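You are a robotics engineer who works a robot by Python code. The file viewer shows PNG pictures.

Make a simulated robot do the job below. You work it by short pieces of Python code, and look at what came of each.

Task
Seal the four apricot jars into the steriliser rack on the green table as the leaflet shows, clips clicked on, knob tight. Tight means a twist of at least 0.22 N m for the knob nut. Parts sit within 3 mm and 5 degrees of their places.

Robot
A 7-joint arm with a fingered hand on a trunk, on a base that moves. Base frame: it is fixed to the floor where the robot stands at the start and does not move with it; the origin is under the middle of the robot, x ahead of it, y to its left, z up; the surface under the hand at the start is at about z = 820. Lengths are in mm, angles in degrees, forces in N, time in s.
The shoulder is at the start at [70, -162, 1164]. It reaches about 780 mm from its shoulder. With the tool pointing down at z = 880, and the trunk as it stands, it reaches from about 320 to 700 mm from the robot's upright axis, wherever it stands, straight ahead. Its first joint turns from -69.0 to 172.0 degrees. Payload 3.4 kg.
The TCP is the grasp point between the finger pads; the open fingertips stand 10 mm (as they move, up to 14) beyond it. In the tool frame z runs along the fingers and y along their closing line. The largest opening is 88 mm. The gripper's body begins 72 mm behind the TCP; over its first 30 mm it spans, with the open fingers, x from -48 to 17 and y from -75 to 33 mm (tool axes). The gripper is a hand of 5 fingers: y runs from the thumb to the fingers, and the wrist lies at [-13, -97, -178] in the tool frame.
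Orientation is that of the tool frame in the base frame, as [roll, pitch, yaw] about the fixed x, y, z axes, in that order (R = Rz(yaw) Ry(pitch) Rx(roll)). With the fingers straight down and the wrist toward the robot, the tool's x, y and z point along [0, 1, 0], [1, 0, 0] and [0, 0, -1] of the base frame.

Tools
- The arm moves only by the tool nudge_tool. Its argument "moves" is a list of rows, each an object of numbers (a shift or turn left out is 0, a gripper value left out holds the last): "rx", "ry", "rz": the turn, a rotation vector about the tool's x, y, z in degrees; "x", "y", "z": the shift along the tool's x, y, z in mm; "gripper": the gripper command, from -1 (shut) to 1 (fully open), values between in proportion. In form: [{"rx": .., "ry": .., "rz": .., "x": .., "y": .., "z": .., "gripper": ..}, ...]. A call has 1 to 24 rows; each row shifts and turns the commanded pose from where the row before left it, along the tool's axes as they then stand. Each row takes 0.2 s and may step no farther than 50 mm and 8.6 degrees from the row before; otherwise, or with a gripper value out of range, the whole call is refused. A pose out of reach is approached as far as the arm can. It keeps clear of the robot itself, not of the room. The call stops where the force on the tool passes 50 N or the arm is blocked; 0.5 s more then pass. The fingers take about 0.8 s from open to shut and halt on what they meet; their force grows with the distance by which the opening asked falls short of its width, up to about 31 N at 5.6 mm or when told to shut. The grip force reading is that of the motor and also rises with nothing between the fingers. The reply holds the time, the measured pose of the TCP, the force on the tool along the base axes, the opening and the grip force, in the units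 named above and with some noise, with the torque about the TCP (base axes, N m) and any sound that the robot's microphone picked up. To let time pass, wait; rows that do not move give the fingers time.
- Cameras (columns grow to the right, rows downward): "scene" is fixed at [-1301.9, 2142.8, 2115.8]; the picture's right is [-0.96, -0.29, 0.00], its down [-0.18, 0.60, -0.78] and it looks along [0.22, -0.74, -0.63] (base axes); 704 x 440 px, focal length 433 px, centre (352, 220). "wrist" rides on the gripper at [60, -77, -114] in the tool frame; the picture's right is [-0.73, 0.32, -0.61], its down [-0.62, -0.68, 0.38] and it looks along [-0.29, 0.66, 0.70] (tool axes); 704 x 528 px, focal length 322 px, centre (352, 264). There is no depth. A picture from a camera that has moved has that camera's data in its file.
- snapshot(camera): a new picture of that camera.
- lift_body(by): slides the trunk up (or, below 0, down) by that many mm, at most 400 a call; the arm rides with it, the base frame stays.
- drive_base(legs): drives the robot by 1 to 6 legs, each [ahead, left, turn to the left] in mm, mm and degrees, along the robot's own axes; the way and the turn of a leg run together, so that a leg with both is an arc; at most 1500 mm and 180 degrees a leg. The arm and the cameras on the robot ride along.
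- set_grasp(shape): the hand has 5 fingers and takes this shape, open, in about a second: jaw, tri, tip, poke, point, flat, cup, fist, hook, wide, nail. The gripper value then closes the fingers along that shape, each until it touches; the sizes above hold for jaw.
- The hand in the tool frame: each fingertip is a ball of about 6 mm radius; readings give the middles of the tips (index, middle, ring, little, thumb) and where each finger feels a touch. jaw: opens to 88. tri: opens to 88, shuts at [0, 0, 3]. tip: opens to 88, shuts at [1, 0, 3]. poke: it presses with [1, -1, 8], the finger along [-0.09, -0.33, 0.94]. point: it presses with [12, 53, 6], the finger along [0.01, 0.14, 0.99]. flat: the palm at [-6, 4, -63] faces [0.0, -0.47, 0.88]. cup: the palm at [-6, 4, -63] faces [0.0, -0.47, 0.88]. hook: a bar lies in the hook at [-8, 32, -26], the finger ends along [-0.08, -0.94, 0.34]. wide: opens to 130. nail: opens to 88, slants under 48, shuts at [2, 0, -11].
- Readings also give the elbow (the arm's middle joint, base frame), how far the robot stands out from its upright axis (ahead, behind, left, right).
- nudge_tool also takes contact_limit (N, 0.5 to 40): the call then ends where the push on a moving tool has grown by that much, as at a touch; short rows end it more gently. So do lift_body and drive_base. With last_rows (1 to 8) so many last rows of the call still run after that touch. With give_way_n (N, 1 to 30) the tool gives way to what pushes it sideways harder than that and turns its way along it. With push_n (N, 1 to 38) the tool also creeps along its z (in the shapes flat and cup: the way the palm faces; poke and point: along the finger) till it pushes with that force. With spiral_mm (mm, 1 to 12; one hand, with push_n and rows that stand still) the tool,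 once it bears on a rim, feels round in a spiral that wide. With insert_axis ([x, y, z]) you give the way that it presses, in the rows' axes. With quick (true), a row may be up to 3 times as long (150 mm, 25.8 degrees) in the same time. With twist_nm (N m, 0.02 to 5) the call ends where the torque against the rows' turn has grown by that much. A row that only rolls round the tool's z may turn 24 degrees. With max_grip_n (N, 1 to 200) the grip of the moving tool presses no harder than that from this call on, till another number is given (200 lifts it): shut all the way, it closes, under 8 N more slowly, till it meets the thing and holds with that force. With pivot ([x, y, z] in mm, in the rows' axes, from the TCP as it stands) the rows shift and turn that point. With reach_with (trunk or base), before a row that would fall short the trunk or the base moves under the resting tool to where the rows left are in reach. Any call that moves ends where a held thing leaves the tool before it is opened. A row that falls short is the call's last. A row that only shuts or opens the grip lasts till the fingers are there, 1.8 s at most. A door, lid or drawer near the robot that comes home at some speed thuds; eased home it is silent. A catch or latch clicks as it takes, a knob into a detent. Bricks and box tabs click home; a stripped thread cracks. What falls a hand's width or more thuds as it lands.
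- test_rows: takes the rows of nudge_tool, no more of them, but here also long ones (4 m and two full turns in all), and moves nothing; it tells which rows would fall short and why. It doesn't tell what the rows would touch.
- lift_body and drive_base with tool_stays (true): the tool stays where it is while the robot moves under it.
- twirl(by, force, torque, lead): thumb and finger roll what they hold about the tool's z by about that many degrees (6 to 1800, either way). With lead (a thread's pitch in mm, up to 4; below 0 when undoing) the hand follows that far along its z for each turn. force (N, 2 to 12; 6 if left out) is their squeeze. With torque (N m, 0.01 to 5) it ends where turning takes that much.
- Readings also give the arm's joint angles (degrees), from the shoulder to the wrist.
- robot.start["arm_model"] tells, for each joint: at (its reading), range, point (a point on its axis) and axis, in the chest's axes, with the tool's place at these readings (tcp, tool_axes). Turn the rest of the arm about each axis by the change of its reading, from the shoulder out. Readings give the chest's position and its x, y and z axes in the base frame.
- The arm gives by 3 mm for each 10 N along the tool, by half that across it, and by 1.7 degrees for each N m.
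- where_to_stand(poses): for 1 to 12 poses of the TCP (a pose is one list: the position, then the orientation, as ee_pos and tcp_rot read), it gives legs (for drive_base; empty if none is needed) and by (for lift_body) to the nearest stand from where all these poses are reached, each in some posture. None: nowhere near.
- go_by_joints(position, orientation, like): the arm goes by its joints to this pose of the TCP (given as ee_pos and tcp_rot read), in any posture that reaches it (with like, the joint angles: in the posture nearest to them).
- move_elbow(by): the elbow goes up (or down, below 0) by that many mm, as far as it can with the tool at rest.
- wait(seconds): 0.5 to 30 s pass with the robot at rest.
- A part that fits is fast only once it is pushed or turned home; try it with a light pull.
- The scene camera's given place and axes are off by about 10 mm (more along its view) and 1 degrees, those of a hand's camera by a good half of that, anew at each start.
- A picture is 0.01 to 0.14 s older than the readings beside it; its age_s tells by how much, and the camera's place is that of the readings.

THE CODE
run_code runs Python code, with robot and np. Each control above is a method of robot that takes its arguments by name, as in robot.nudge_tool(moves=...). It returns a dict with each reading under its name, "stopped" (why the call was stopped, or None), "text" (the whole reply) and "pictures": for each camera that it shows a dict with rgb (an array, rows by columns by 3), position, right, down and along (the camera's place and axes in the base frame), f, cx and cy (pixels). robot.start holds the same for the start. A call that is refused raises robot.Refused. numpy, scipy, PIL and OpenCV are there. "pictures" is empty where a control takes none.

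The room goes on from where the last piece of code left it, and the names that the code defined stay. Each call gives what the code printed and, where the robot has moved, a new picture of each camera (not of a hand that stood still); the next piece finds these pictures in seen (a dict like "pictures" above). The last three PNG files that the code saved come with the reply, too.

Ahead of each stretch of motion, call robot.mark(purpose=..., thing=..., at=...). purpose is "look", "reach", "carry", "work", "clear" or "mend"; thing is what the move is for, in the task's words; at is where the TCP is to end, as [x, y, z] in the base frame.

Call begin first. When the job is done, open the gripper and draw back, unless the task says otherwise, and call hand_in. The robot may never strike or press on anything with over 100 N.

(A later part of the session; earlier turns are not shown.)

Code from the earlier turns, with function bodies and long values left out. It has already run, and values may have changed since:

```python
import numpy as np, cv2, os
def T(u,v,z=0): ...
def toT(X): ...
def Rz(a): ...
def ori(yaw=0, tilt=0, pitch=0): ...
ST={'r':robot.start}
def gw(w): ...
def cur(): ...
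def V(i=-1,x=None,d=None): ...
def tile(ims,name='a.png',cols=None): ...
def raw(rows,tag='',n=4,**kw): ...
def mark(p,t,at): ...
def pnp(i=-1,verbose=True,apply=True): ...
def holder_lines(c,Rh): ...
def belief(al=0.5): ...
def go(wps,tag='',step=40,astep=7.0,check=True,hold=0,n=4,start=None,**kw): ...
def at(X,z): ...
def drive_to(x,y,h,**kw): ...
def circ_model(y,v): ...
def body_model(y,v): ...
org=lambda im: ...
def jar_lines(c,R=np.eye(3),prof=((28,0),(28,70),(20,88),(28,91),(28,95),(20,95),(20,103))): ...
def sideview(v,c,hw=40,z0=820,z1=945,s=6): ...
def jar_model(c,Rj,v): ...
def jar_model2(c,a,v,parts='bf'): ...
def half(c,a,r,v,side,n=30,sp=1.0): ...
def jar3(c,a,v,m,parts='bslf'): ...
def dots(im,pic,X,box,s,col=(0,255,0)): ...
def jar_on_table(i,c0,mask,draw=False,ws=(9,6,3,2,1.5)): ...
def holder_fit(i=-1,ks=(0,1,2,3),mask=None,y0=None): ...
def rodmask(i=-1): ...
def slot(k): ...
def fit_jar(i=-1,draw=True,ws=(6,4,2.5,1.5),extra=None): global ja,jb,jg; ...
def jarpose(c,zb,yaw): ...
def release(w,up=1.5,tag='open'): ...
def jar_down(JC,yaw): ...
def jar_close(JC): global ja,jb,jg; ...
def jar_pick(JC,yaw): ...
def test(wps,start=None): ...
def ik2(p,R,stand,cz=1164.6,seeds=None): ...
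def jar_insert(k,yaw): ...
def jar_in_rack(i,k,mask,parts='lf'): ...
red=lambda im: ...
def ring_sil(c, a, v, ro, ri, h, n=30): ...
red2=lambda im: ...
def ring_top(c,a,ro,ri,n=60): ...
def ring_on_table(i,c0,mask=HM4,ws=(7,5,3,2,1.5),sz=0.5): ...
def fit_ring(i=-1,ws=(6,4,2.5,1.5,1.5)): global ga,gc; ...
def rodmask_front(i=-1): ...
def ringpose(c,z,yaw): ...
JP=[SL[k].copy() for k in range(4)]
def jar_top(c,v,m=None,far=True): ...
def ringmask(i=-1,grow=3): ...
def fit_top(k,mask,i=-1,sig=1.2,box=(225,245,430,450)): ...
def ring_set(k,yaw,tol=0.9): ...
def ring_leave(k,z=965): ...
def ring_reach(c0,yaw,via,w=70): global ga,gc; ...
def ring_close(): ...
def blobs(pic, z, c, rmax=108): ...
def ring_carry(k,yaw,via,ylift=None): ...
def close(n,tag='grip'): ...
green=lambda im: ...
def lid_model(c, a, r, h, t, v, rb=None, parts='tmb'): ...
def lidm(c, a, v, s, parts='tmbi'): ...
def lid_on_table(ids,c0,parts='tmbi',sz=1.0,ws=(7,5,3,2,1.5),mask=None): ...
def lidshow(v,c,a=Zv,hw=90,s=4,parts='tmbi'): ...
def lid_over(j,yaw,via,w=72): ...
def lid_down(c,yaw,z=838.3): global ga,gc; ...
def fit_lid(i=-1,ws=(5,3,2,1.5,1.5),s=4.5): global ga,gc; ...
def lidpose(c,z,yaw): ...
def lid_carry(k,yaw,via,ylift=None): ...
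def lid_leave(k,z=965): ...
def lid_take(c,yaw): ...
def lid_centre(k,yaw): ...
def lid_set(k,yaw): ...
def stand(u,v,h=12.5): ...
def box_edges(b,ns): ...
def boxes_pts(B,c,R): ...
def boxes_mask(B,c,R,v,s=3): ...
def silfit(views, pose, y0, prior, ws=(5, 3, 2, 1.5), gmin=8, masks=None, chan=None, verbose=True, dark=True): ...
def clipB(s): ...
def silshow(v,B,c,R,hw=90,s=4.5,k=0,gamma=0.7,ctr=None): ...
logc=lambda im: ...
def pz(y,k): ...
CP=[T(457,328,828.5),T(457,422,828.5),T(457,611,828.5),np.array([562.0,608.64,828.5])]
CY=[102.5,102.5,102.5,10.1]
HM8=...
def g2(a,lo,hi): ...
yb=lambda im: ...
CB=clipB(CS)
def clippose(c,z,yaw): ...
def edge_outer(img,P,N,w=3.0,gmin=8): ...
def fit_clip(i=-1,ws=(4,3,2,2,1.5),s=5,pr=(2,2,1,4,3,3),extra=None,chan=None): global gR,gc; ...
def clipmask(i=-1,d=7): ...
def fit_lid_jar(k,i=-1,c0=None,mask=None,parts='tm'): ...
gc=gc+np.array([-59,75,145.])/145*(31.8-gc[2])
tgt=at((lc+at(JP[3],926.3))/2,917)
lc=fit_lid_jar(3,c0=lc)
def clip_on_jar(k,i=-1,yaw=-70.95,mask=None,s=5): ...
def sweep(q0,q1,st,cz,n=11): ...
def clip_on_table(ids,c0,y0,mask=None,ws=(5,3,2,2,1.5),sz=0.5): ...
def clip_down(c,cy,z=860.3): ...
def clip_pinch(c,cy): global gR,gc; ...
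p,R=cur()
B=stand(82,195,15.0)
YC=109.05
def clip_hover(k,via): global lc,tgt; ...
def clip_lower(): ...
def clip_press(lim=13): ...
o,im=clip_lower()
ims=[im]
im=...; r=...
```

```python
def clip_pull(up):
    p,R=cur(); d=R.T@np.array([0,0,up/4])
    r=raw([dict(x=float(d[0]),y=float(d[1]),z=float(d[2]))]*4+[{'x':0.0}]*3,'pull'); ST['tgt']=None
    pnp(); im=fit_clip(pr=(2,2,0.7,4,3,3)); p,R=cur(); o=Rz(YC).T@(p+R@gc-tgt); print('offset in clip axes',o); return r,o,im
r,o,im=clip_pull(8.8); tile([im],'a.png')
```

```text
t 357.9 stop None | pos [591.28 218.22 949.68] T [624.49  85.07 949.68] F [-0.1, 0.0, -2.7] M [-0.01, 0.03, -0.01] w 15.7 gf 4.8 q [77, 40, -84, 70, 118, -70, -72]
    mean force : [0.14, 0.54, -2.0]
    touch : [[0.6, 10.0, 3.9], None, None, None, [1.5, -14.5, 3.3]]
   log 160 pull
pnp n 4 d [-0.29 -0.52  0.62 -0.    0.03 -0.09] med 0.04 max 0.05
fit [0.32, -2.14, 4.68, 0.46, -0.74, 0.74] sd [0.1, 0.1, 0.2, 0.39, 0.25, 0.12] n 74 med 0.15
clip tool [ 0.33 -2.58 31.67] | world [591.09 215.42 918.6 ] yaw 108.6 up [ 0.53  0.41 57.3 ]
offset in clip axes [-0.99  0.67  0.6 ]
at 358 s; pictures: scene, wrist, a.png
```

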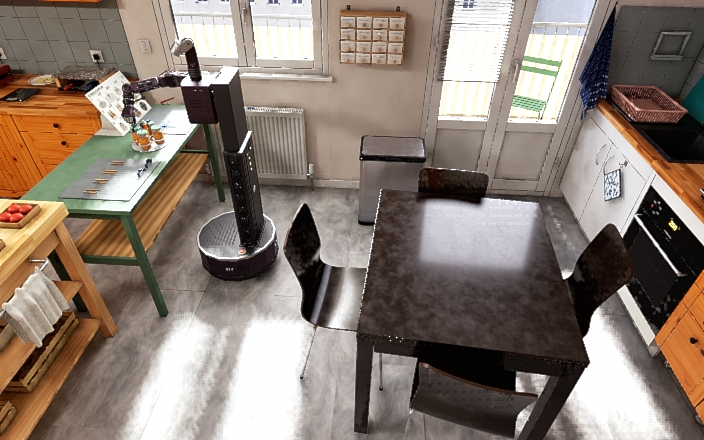

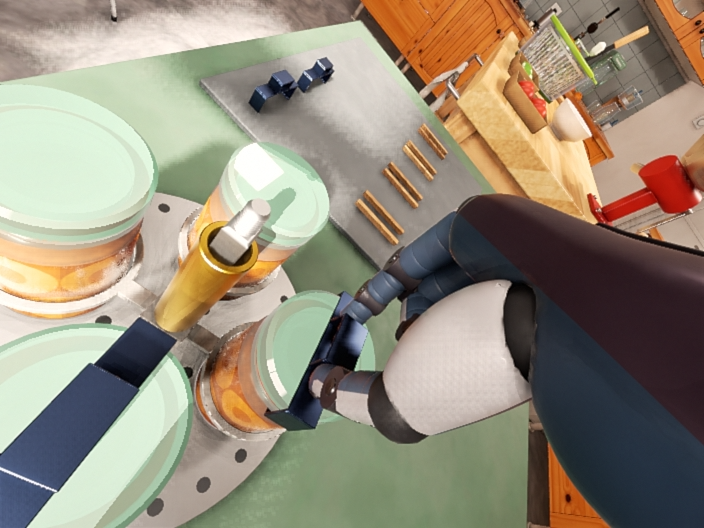

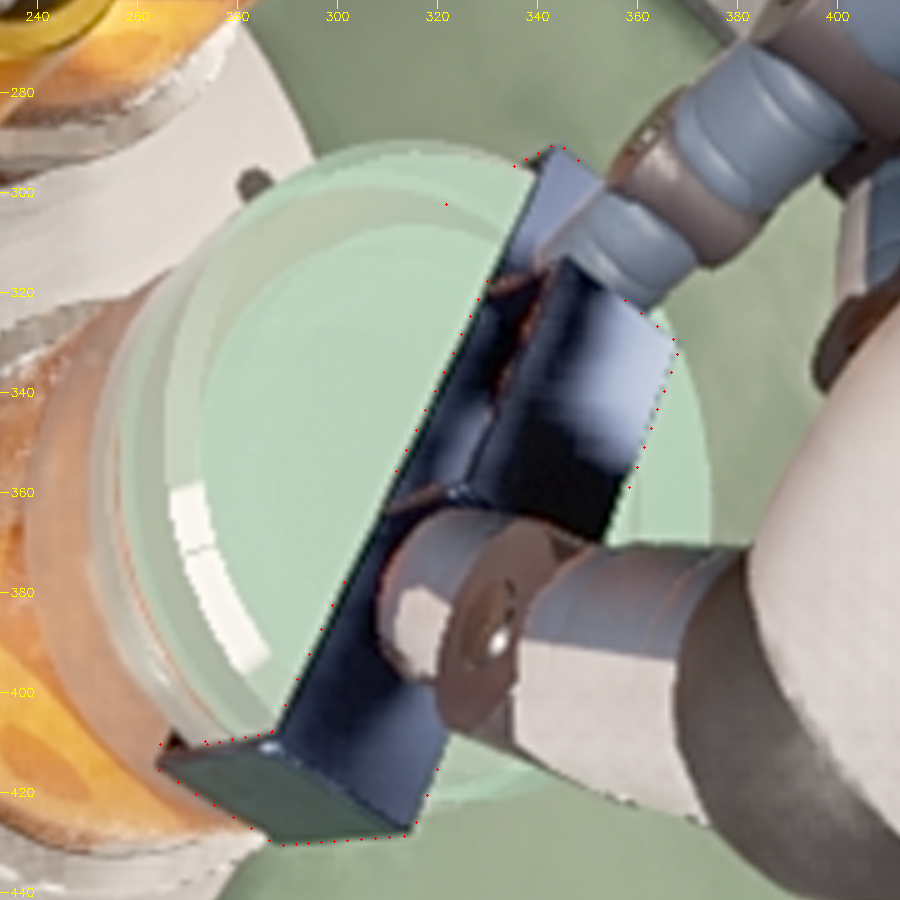

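```python
for j in (0,1):
    c,cy=clip_on_table([156],CP[j],102.5,mask=HM8); CP[j]=at(c,828.5); CY[j]=cy; print(toT(c),cy)
def clip_leave():
    p,R=cur(); mark('clear','clip',at(p,985)); raw([{'gripper':gw(38)}],'open'); ST['tgt']=None; return cur()
def clip_over(j,via):
    mark('reach','clip',at(CP[j],860.3)); Rg=ori(CY[j],0)
    go(via+[(at(CP[j],915)+T(4,-12),Rg),(at(CP[j],888),Rg)],'over clip',step=44)
    c,cy=clip_on_table([-1],CP[j],CY[j]); print(toT(c),cy); assert ST['fitq'][0]>70 and np.linalg.norm((c-CP[j])[:2])<3
    return c,cy
p,R=clip_leave()
c,cy=clip_over(1,[(p+[0,0,16],R,None,16),(at(p,985)+T(0,8),R),(T(590,200,985),ori(107,0)),(T(510,330,950),ori(104,0))])
tile([silshow(V(),CB,c,Rz(cy),s=5)],'a.png')
```

```text
fit [375.55, 420.59, 829.55, 103.12] sd [0.11, 0.2, 0.35, 0.09] n 221 med 0.18
[457.68 329.34 829.55] 103.11966603703763
fit [354.67, 512.87, 828.74, 102.89] sd [0.15, 0.36, 0.39, 0.11] n 232 med 0.26
[457.27 423.95 828.74] 102.89327417900851
t 359.3 stop None | pos [591.75 217.78 950.77] T [624.86  84.54 950.77] F [0.3, 0.7, 0.9] M [0.0, -0.01, -0.01] w 37.8 gf 0.1 q [77, 40, -84, 70, 118, -71, -72]
    mean force : [0.11, 0.08, -1.07]
   log 161 open
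t 362.7 stop None | pos [353.25 513.55 889.74] T [456.03 424.92 889.74] F [-0.7, 0.1, -0.4] M [0.02, 0.03, 0.0] w 37.6 gf 0.0 q [76, 1, -102, 89, 72, -41, 4]
   log 162 over clip err [-1.42  0.67  1.74] [ 0.01 -0.1   0.16]
fit [355.32, 512.53, 829.44, 102.56] sd [0.06, 0.07, 0.15, 0.09] n 125 med 0.21
[457.83 423.47 829.44] 102.558660375124
at 363 s; pictures: scene, wrist, a.png
```

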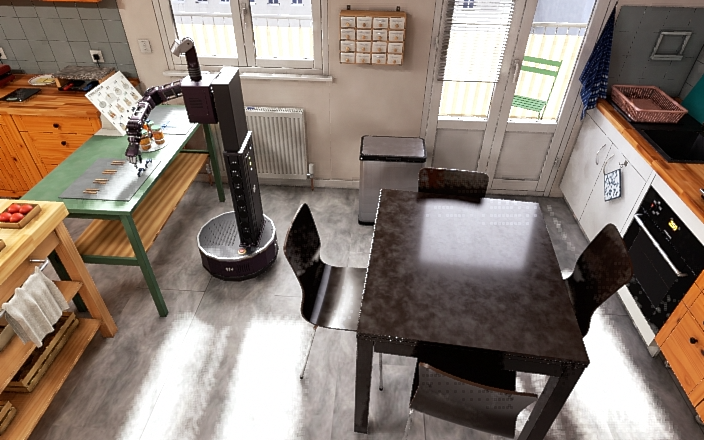

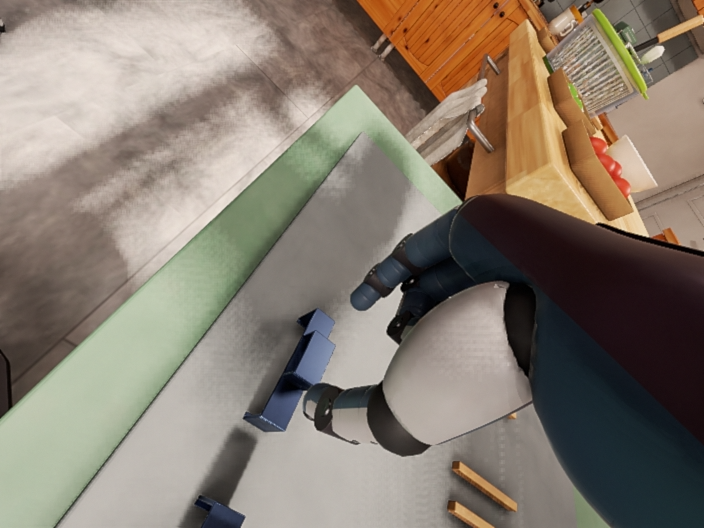

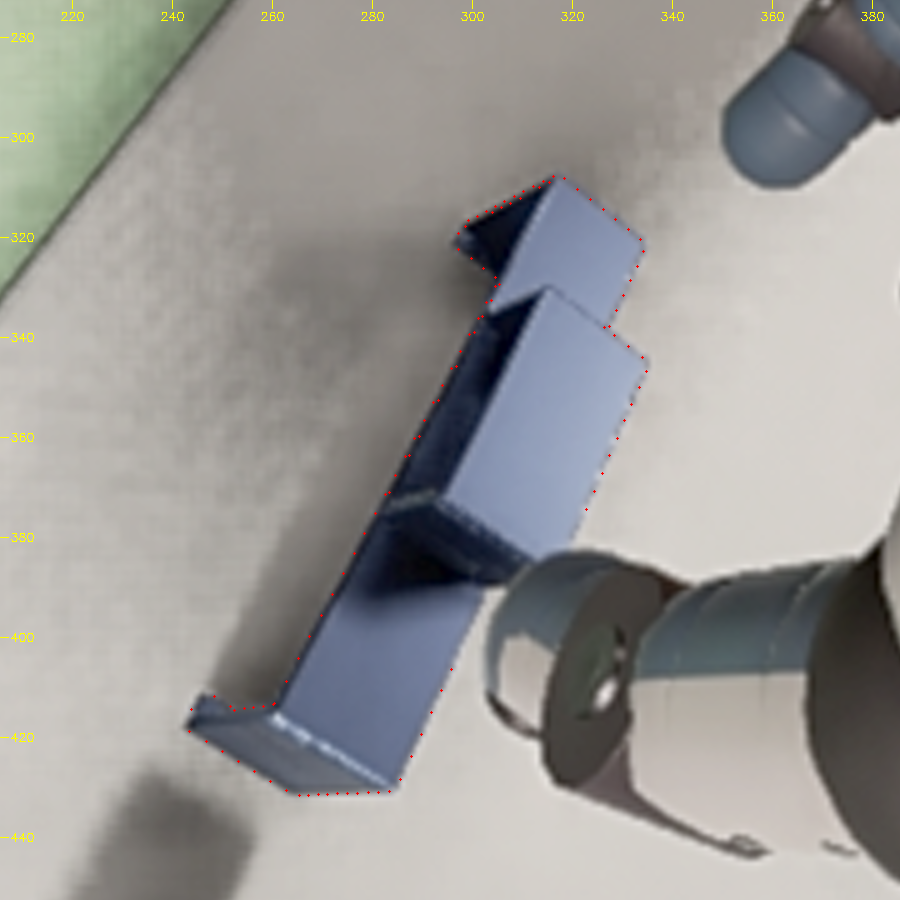

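```python
def clip_take(c,cy,z):
    c,cy=clip_down(c,cy,z); p,R=cur(); g=R.T@(c-p); assert np.linalg.norm(g[:2])<2.0 and 30.5<g[2]<34, g
    im=clip_pinch(c,cy); r=ST['r']; assert 13<r['gripper_width']<21 and r['grasp_force']>3.3 and abs(r['fingertips'][0][0])<2.5
    return im
im0=clip_take(c,cy,860.8)
p,R=cur()
ims=clip_hover(1,[(p+[0,0,14],R,None,7),(p+[0,0,55],R),(T(520,270,990),ori(106,0)),(at(JP[1],1000)+T(-5,25),ori(109,0))]); tile([im0,ims[1]],'a.png'); tile([ims[0]],'b.png')
```

```text
t 364.6 stop None | pos [355.25 512.8  860.44] T [457.82 423.76 860.44] F [0.9, -0.7, 0.8] M [0.02, -0.02, 0.02] w 37.6 gf 0.1 q [72, 1, -103, 86, 71, -39, 2]
   log 163 at clip err [-0.2  -0.06 -0.36] [ 0.01 -0.07  0.03]
fit [355.07, 512.12, 828.61, 102.69] sd [0.07, 0.08, 0.18, 0.09] n 84 med 0.19
clip in tool [ 0.36 -0.62 31.84] yaw 102.68956508890983 tool [-179.99    0.07 -167.41] [[-0.2, 25.9, 3.4], [-6.7, -3.8, -40.5], [-20.8, -4.9, -47.0], [-30.5, -6.9, -51.8], [0.0, -26.0, 3.2]]
t 366.3 stop None | pos [355.58 512.42 860.46] T [458.06 423.31 860.46] F [0.1, -0.2, 1.0] M [0.01, 0.01, 0.04] w 17.0 gf 5.1 q [72, 1, -103, 86, 71, -39, 2]
    mean force : [0.03, 0.21, 1.15]
    touch : [[-0.7, 11.2, 3.6], None, None, None, [-0.1, -13.8, 3.3]]
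   log 164 grip clip
[[1.0, 14.2, 4.0], [-6.8, -3.2, -46.1], [-20.8, -5.6, -51.1], [-29.9, -6.0, -56.8], [-0.6, -17.5, 3.7]]
fit [0.85, -1.69, 4.57, -0.52, 0.1, 0.13] sd [0.08, 0.07, 0.14, 0.27, 0.2, 0.11] n 84 med 0.14
clip tool [ 0.63 -1.74 31.57] | world [355.38 510.59 828.88] yaw 102.8 up [-0.53 -0.01 57.3 ]
t 369.5 stop None | pos [515.28 257.11 973.17] T [558.72 139.49 973.17] F [0.0, 0.7, -0.1] M [0.04, 0.01, 0.01] w 17.2 gf 5.3 q [80, 45, -87, 96, 111, -61, -51]
    touch : [[-0.4, 9.8, 4.1], None, None, None, [-0.5, -13.7, 2.6]]
   log 165 clip over jar err [ 1.21  0.39 -1.4 ] [ 0.06  0.08 -0.13]
pnp n 5 d [-0.46 -0.37 -0.18 -0.    0.    0.01] med 0.04 max 0.06
fit [0.71, -1.73, 4.37, -0.11, -1.06, -0.2] sd [0.08, 0.08, 0.13, 0.26, 0.21, 0.1] n 84 med 0.15
clip tool [ 0.45 -1.27 31.36] | world [514.51 255.39 941.63] yaw 108.7 up [ 0.33 -1.1  57.29]
fit [513.87, 254.27, 926.13] sd [0.06, 0.12, 0.27] n 37 med 0.11
lid [513.87 254.27 926.13] [ 0.08 -0.57 -0.17]
offset in clip axes [ 0.57 -0.93 23.63]
at 369 s; pictures: scene, wrist, a.png, b.png
```

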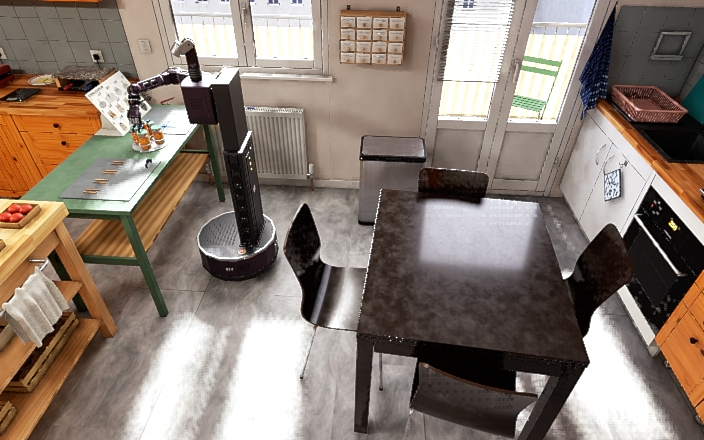

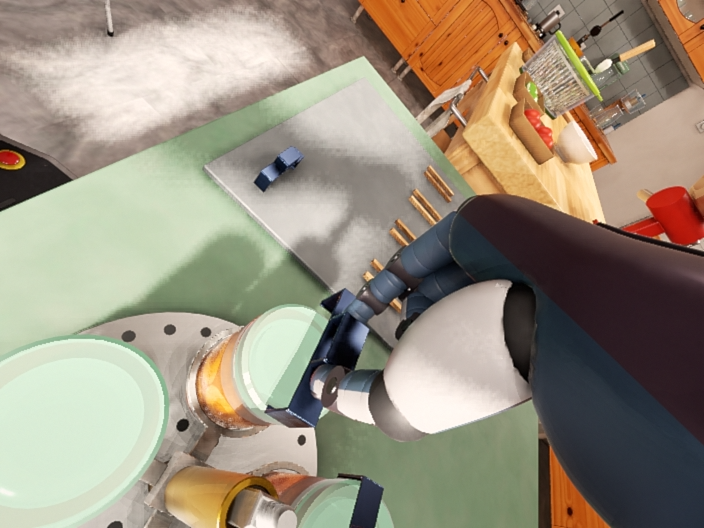

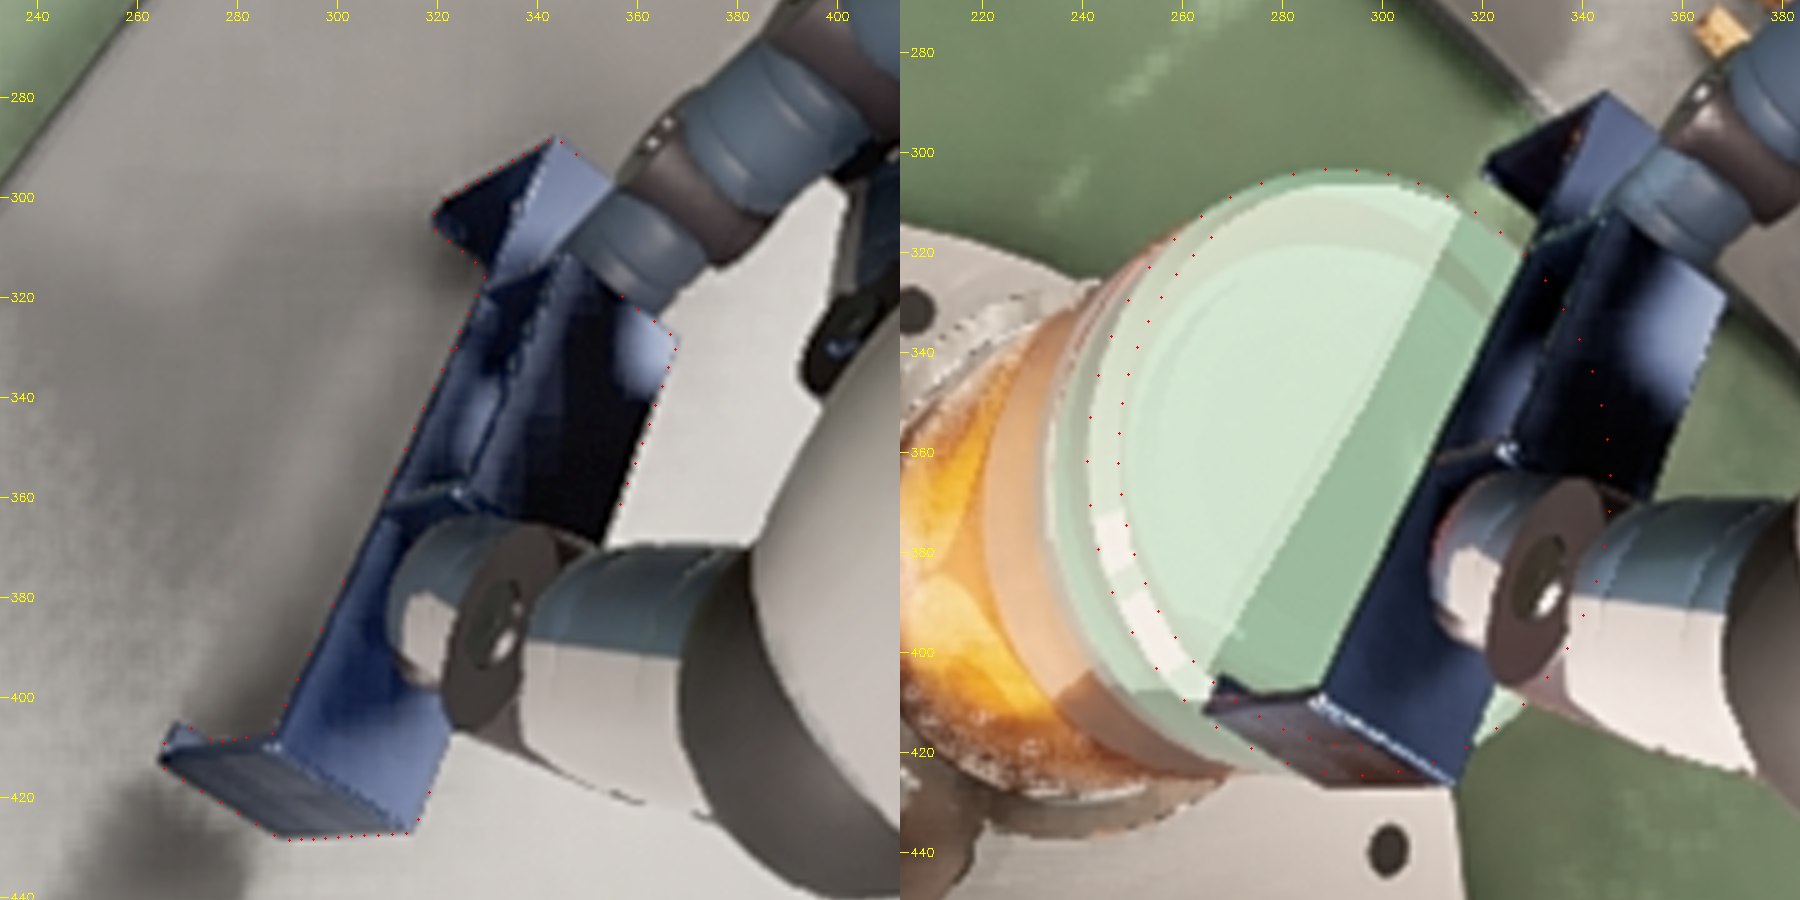

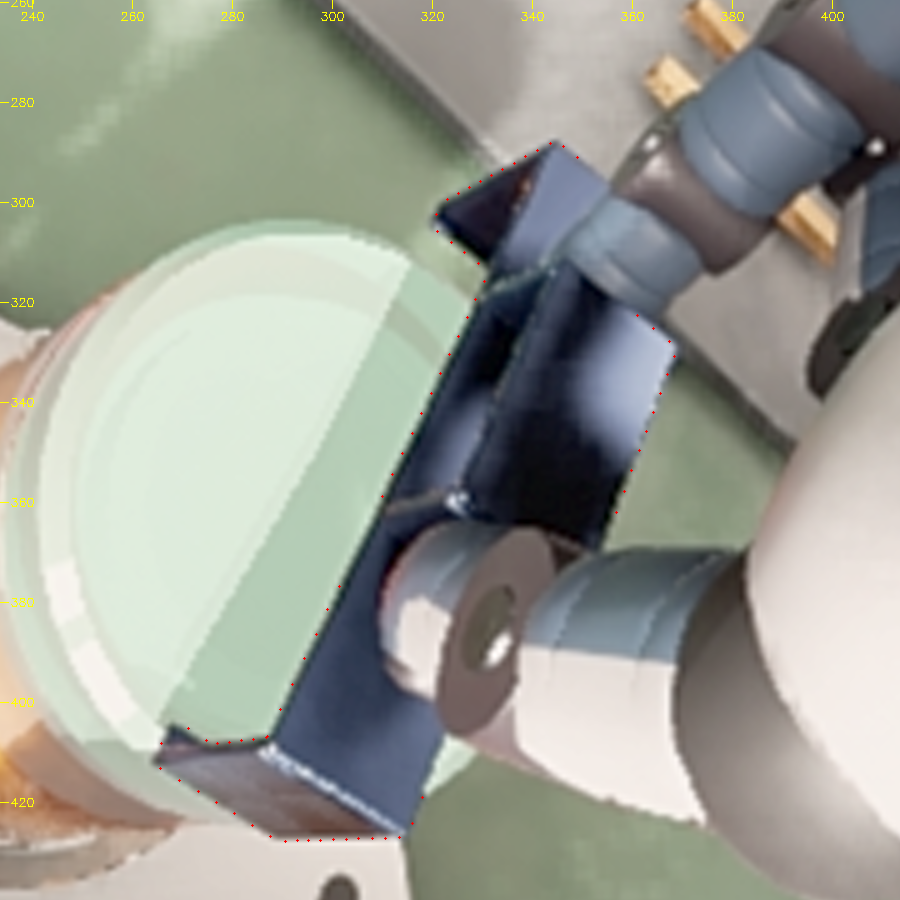

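```python
o,im=clip_lower(); ims=[im]
if o[2]<2.5 and abs(o[1])<1.8:
    r,im=clip_press(); ims.append(im)
tile(ims,'a.png')
```

```text
t 372.6 stop stopped in row 12: the force on the tool changed by as much as was asked; the commanded pose now lies on the row's line, as far along as the tool got | pos [512.86 257.11 950.06] T [556.35 140.01 950.06] F [0.3, -1.1, 1.5] M [0.01, 0.02, 0.03] w 17.5 gf 5.0 q [78, 44, -88, 95, 109, -60, -51]
    touch : [[0.4, 10.8, 5.2], None, None, None, [0.4, -14.3, 2.9]]
    stopped in row 12 : the force on the tool changed by as much as was asked; the commanded pose now lies on the row's line, as far along as the tool got
   log 166 clip down err [-1.08  0.6   1.73] [-0.13 -0.05  0.14]
pnp n 4 d [ 0.1  -0.59  0.28 -0.    0.02 -0.06] med 0.07 max 0.13
fit [0.5, -1.65, 4.46, -0.31, 0.52, 0.1] sd [0.09, 0.08, 0.16, 0.33, 0.22, 0.11] n 72 med 0.16
clip tool [ 0.09 -1.44 31.46] | world [513.26 254.45 918.92] yaw 109.2 up [-0.49  0.52 57.3 ]
offset in clip axes [0.09 0.57 0.92]
t 374.8 stop None | pos [512.91 257.08 948.93] T [556.4  139.97 948.93] F [0.8, 0.5, 12.9] M [0.21, 0.08, 0.01] w 18.8 gf 5.5 q [78, 44, -88, 95, 109, -60, -52]
    mean force : [1.09, 0.99, 12.67]
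    touch : [[2.5, 13.4, 8.8], None, None, None, [1.1, -13.8, 1.3]]
    heard : snap
   log 167 press
pnp n 4 d [-0.05  0.01  0.07  0.01  0.02 -0.08] med 0.08 max 0.13
fit [0.62, -1.9, 4.16, 0.46, 0.37, -0.66] sd [0.1, 0.09, 0.17, 0.38, 0.23, 0.12] n 71 med 0.2
clip tool [ 0.43 -1.86 31.16] | world [512.95 254.8  917.88] yaw 108.5 up [-0.15  0.5  57.3 ]
offset in clip axes [ 0.52  0.74 -0.12]
at 375 s; pictures: scene, wrist, a.png
```

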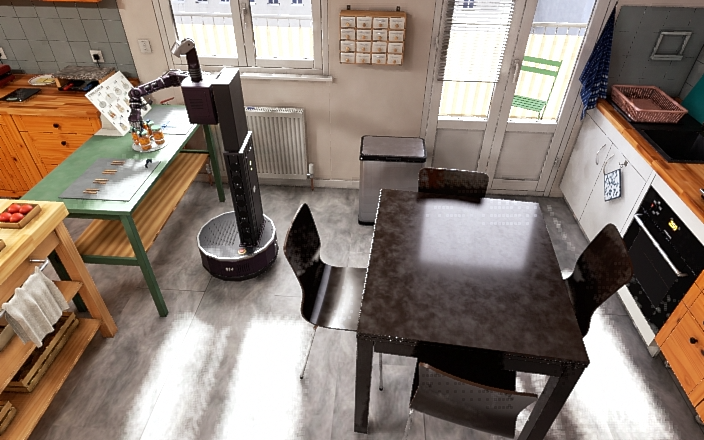

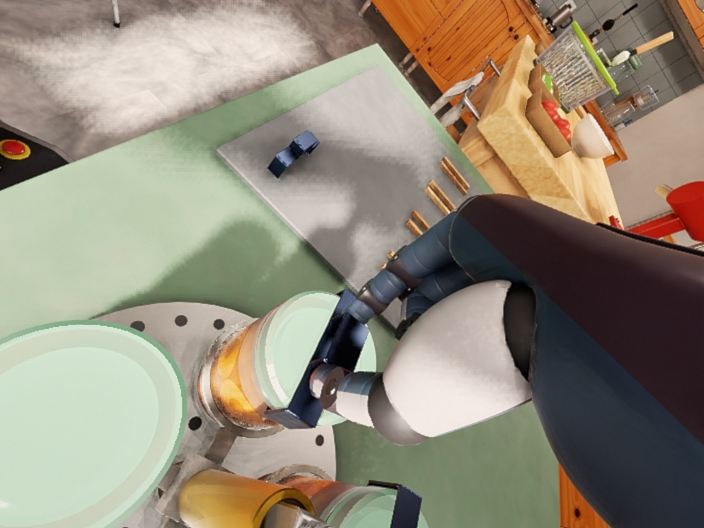

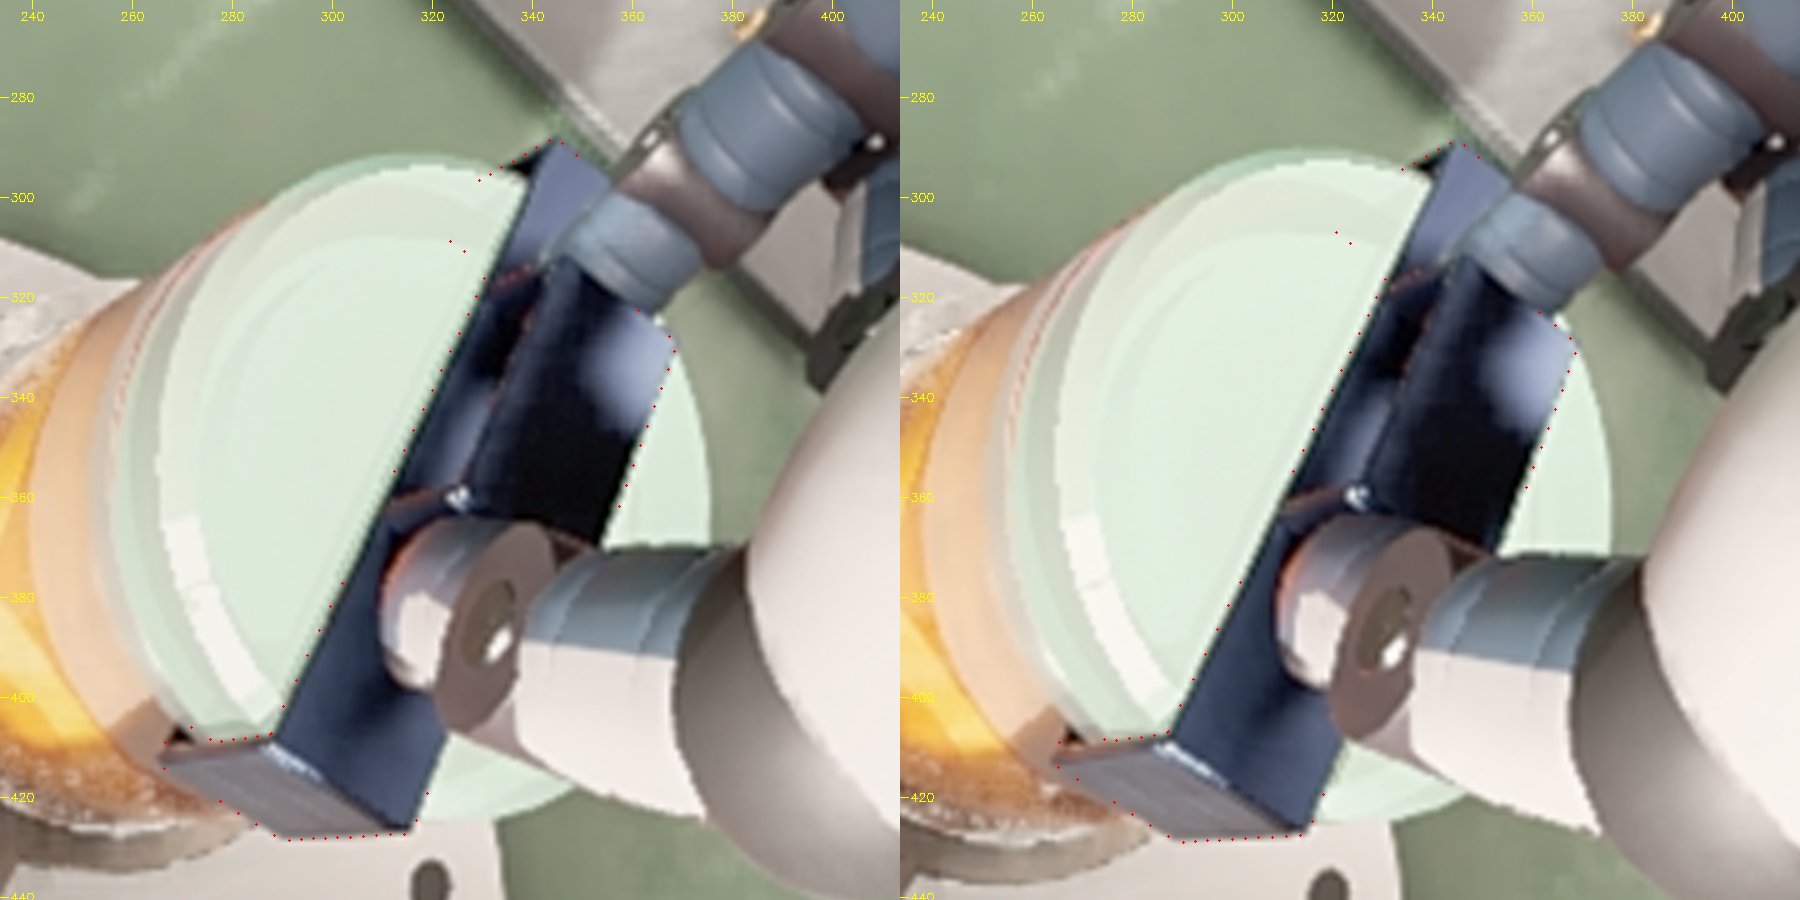

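```python
r,o,im=clip_pull(8.8); ims=[im]
if r['mean force'][2]<-1.1 and o[2]<1.3:
    p,R=clip_leave()
    c,cy=clip_over(0,[(p+[0,0,16],R,None,16),(at(p,982)+T(0,8),R),(T(510,240,972),ori(106,0))]); ims.append(silshow(V(),CB,c,Rz(cy),s=5))
tile(ims,'a.png')
```

```text
t 376.7 stop None | pos [513.93 256.68 949.57] T [557.3  139.36 949.57] F [-0.8, -0.5, -0.9] M [0.05, 0.02, 0.0] w 16.3 gf 5.1 q [78, 44, -88, 95, 108, -60, -51]
    mean force : [-0.1, -0.29, -2.14]
    touch : [[-0.4, 10.9, 4.7], None, None, None, [1.4, -14.4, 1.9]]
   log 168 pull
pnp n 4 d [-0.53 -0.06  0.42  0.01  0.03 -0.07] med 0.06 max 0.11
fit [0.8, -1.18, 5.15, 0.2, -0.2, -1.08] sd [0.1, 0.08, 0.19, 0.34, 0.23, 0.12] n 76 med 0.16
clip tool [ 0.71 -1.04 32.15] | world [512.93 254.72 917.87] yaw 107.5 up [ 0.14  0.88 57.29]
offset in clip axes [ 0.45  0.79 -0.13]
t 378.0 stop None | pos [514.05 256.59 949.98] T [557.4  139.24 949.98] F [-0.5, 0.7, 0.7] M [-0.02, -0.04, -0.01] w 38.3 gf 0.0 q [78, 44, -88, 95, 108, -60, -51]
    mean force : [-0.19, 0.04, -0.29]
   log 169 open
t 380.4 stop None | pos [374.69 422.14 889.13] T [457.18 331.03 889.13] F [0.2, -0.2, 0.2] M [0.01, 0.01, 0.01] w 38.5 gf 0.0 q [74, 19, -99, 105, 71, -44, 1]
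   log 170 over clip err [-0.86  1.54  1.13] [-0.    0.27  0.14]
fit [375.48, 420.6, 828.7, 102.4] sd [0.06, 0.07, 0.16, 0.09] n 132 med 0.24
[457.62 329.36 828.7 ] 102.40264251764002
at 380 s; pictures: scene, wrist, a.png
```

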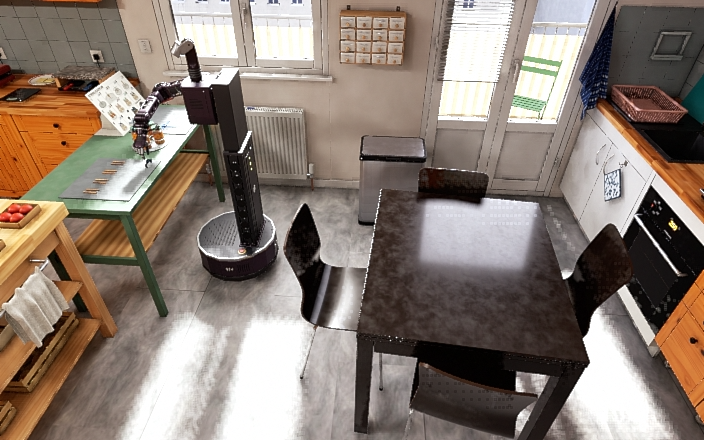

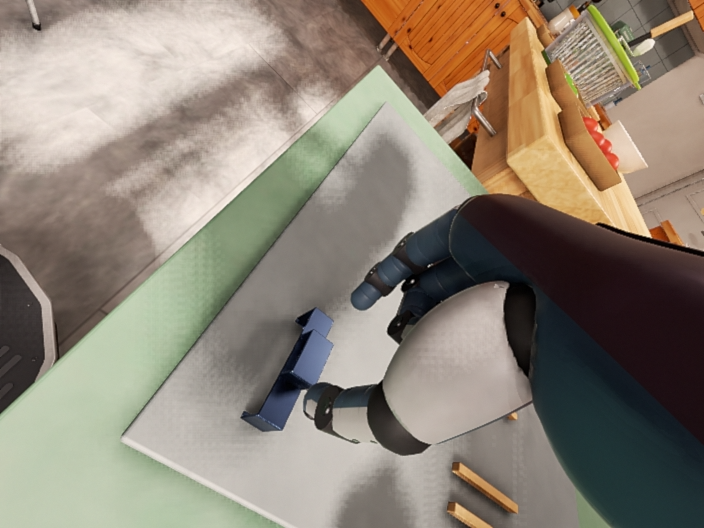

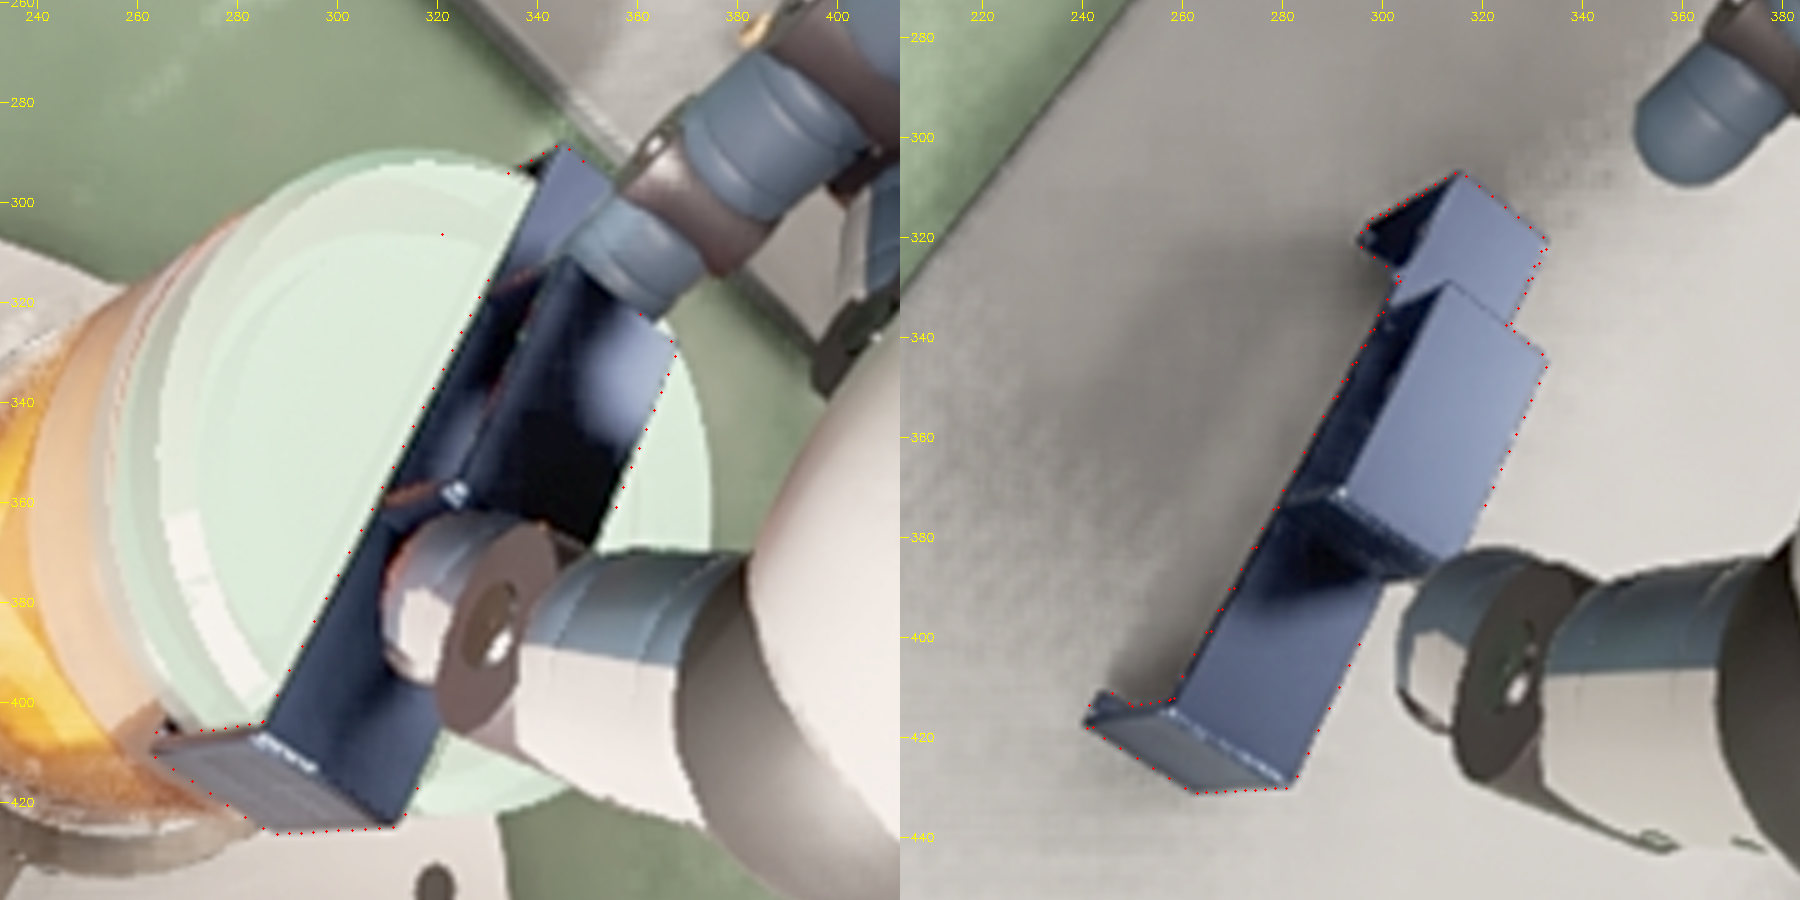

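```python
im0=clip_take(c,cy,860.5)
p,R=cur()
ims=clip_hover(2,[(p+[0,0,14],R,None,7),(p+[0,0,55],R),(T(478,215,990),ori(106,0)),(at(JP[2],998)+T(-6,25),ori(109,0))]); tile([im0,ims[1]],'a.png'); tile([ims[0]],'b.png')
```

```text
t 382.0 stop None | pos [375.79 421.53 860.68] T [458.12 330.2  860.68] F [0.1, -0.1, 1.0] M [-0.03, -0.04, 0.02] w 38.5 gf 0.0 q [70, 19, -100, 103, 67, -42, 1]
   log 171 at clip err [0.18 0.59 0.18] [ 0.19 -0.13 -0.05]
fit [376.07, 420.99, 828.26, 102.57] sd [0.08, 0.09, 0.2, 0.1] n 82 med 0.23
clip in tool [-0.06 -0.67 32.42] yaw 102.56850053528579 tool [ 179.84    0.17 -167.65] [[-0.2, 25.0, 2.9], [-6.0, -3.0, -39.7], [-20.6, -6.2, -47.2], [-30.5, -6.8, -51.6], [-0.3, -25.5, 2.7]]
t 383.9 stop None | pos [375.55 421.67 861.08] T [457.91 330.39 861.08] F [0.0, -0.1, 0.5] M [-0.05, -0.02, -0.02] w 18.1 gf 5.1 q [70, 19, -100, 103, 67, -42, 1]
    mean force : [0.0, -0.01, 0.11]
    touch : [[0.3, 13.1, 2.4], None, None, None, [-0.3, -12.4, 4.1]]
   log 172 grip clip
[[-0.2, 15.7, 2.9], [-7.2, -3.4, -47.9], [-21.1, -5.9, -52.5], [-29.7, -6.3, -57.1], [-0.4, -15.8, 3.6]]
fit [-0.07, 0.21, 5.37, -0.06, 0.0, -0.15] sd [0.09, 0.07, 0.16, 0.27, 0.21, 0.11] n 82 med 0.13
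clip tool [-0.02  0.13 32.37] | world [375.62 421.96 828.72] yaw 102.4 up [-0.08 -0.1  57.3 ]
t 386.9 stop None | pos [475.07 174.6  975.54] T [501.6   67.64 975.54] F [-0.4, 0.2, -0.5] M [-0.01, -0.02, -0.02] w 17.8 gf 5.1 q [79, 62, -87, 110, 112, -61, -54]
    touch : [[-0.6, 11.6, 3.0], None, None, None, [0.0, -11.7, 3.3]]
   log 173 clip over jar err [-0.14 -1.17  0.18] [-0.16  0.06  0.14]
pnp n 7 d [-0.21  0.35  0.32  0.01  0.07 -0.09] med 0.15 max 0.24
fit [-0.1, 0.31, 5.27, -0.5, 0.59, -0.12] sd [0.09, 0.08, 0.15, 0.27, 0.23, 0.1] n 79 med 0.17
clip tool [-0.28 -0.04 32.27] | world [475.09 175.03 943.59] yaw 109.0 up [-0.54  0.54 57.29]
fit [476.0, 176.3, 926.27] sd [0.06, 0.14, 0.27] n 35 med 0.17
lid [476.   176.3  926.27] [ 0.78  0.3  -0.03]
offset in clip axes [-0.89  0.85 25.59]
at 387 s; pictures: scene, wrist, a.png, b.png
```

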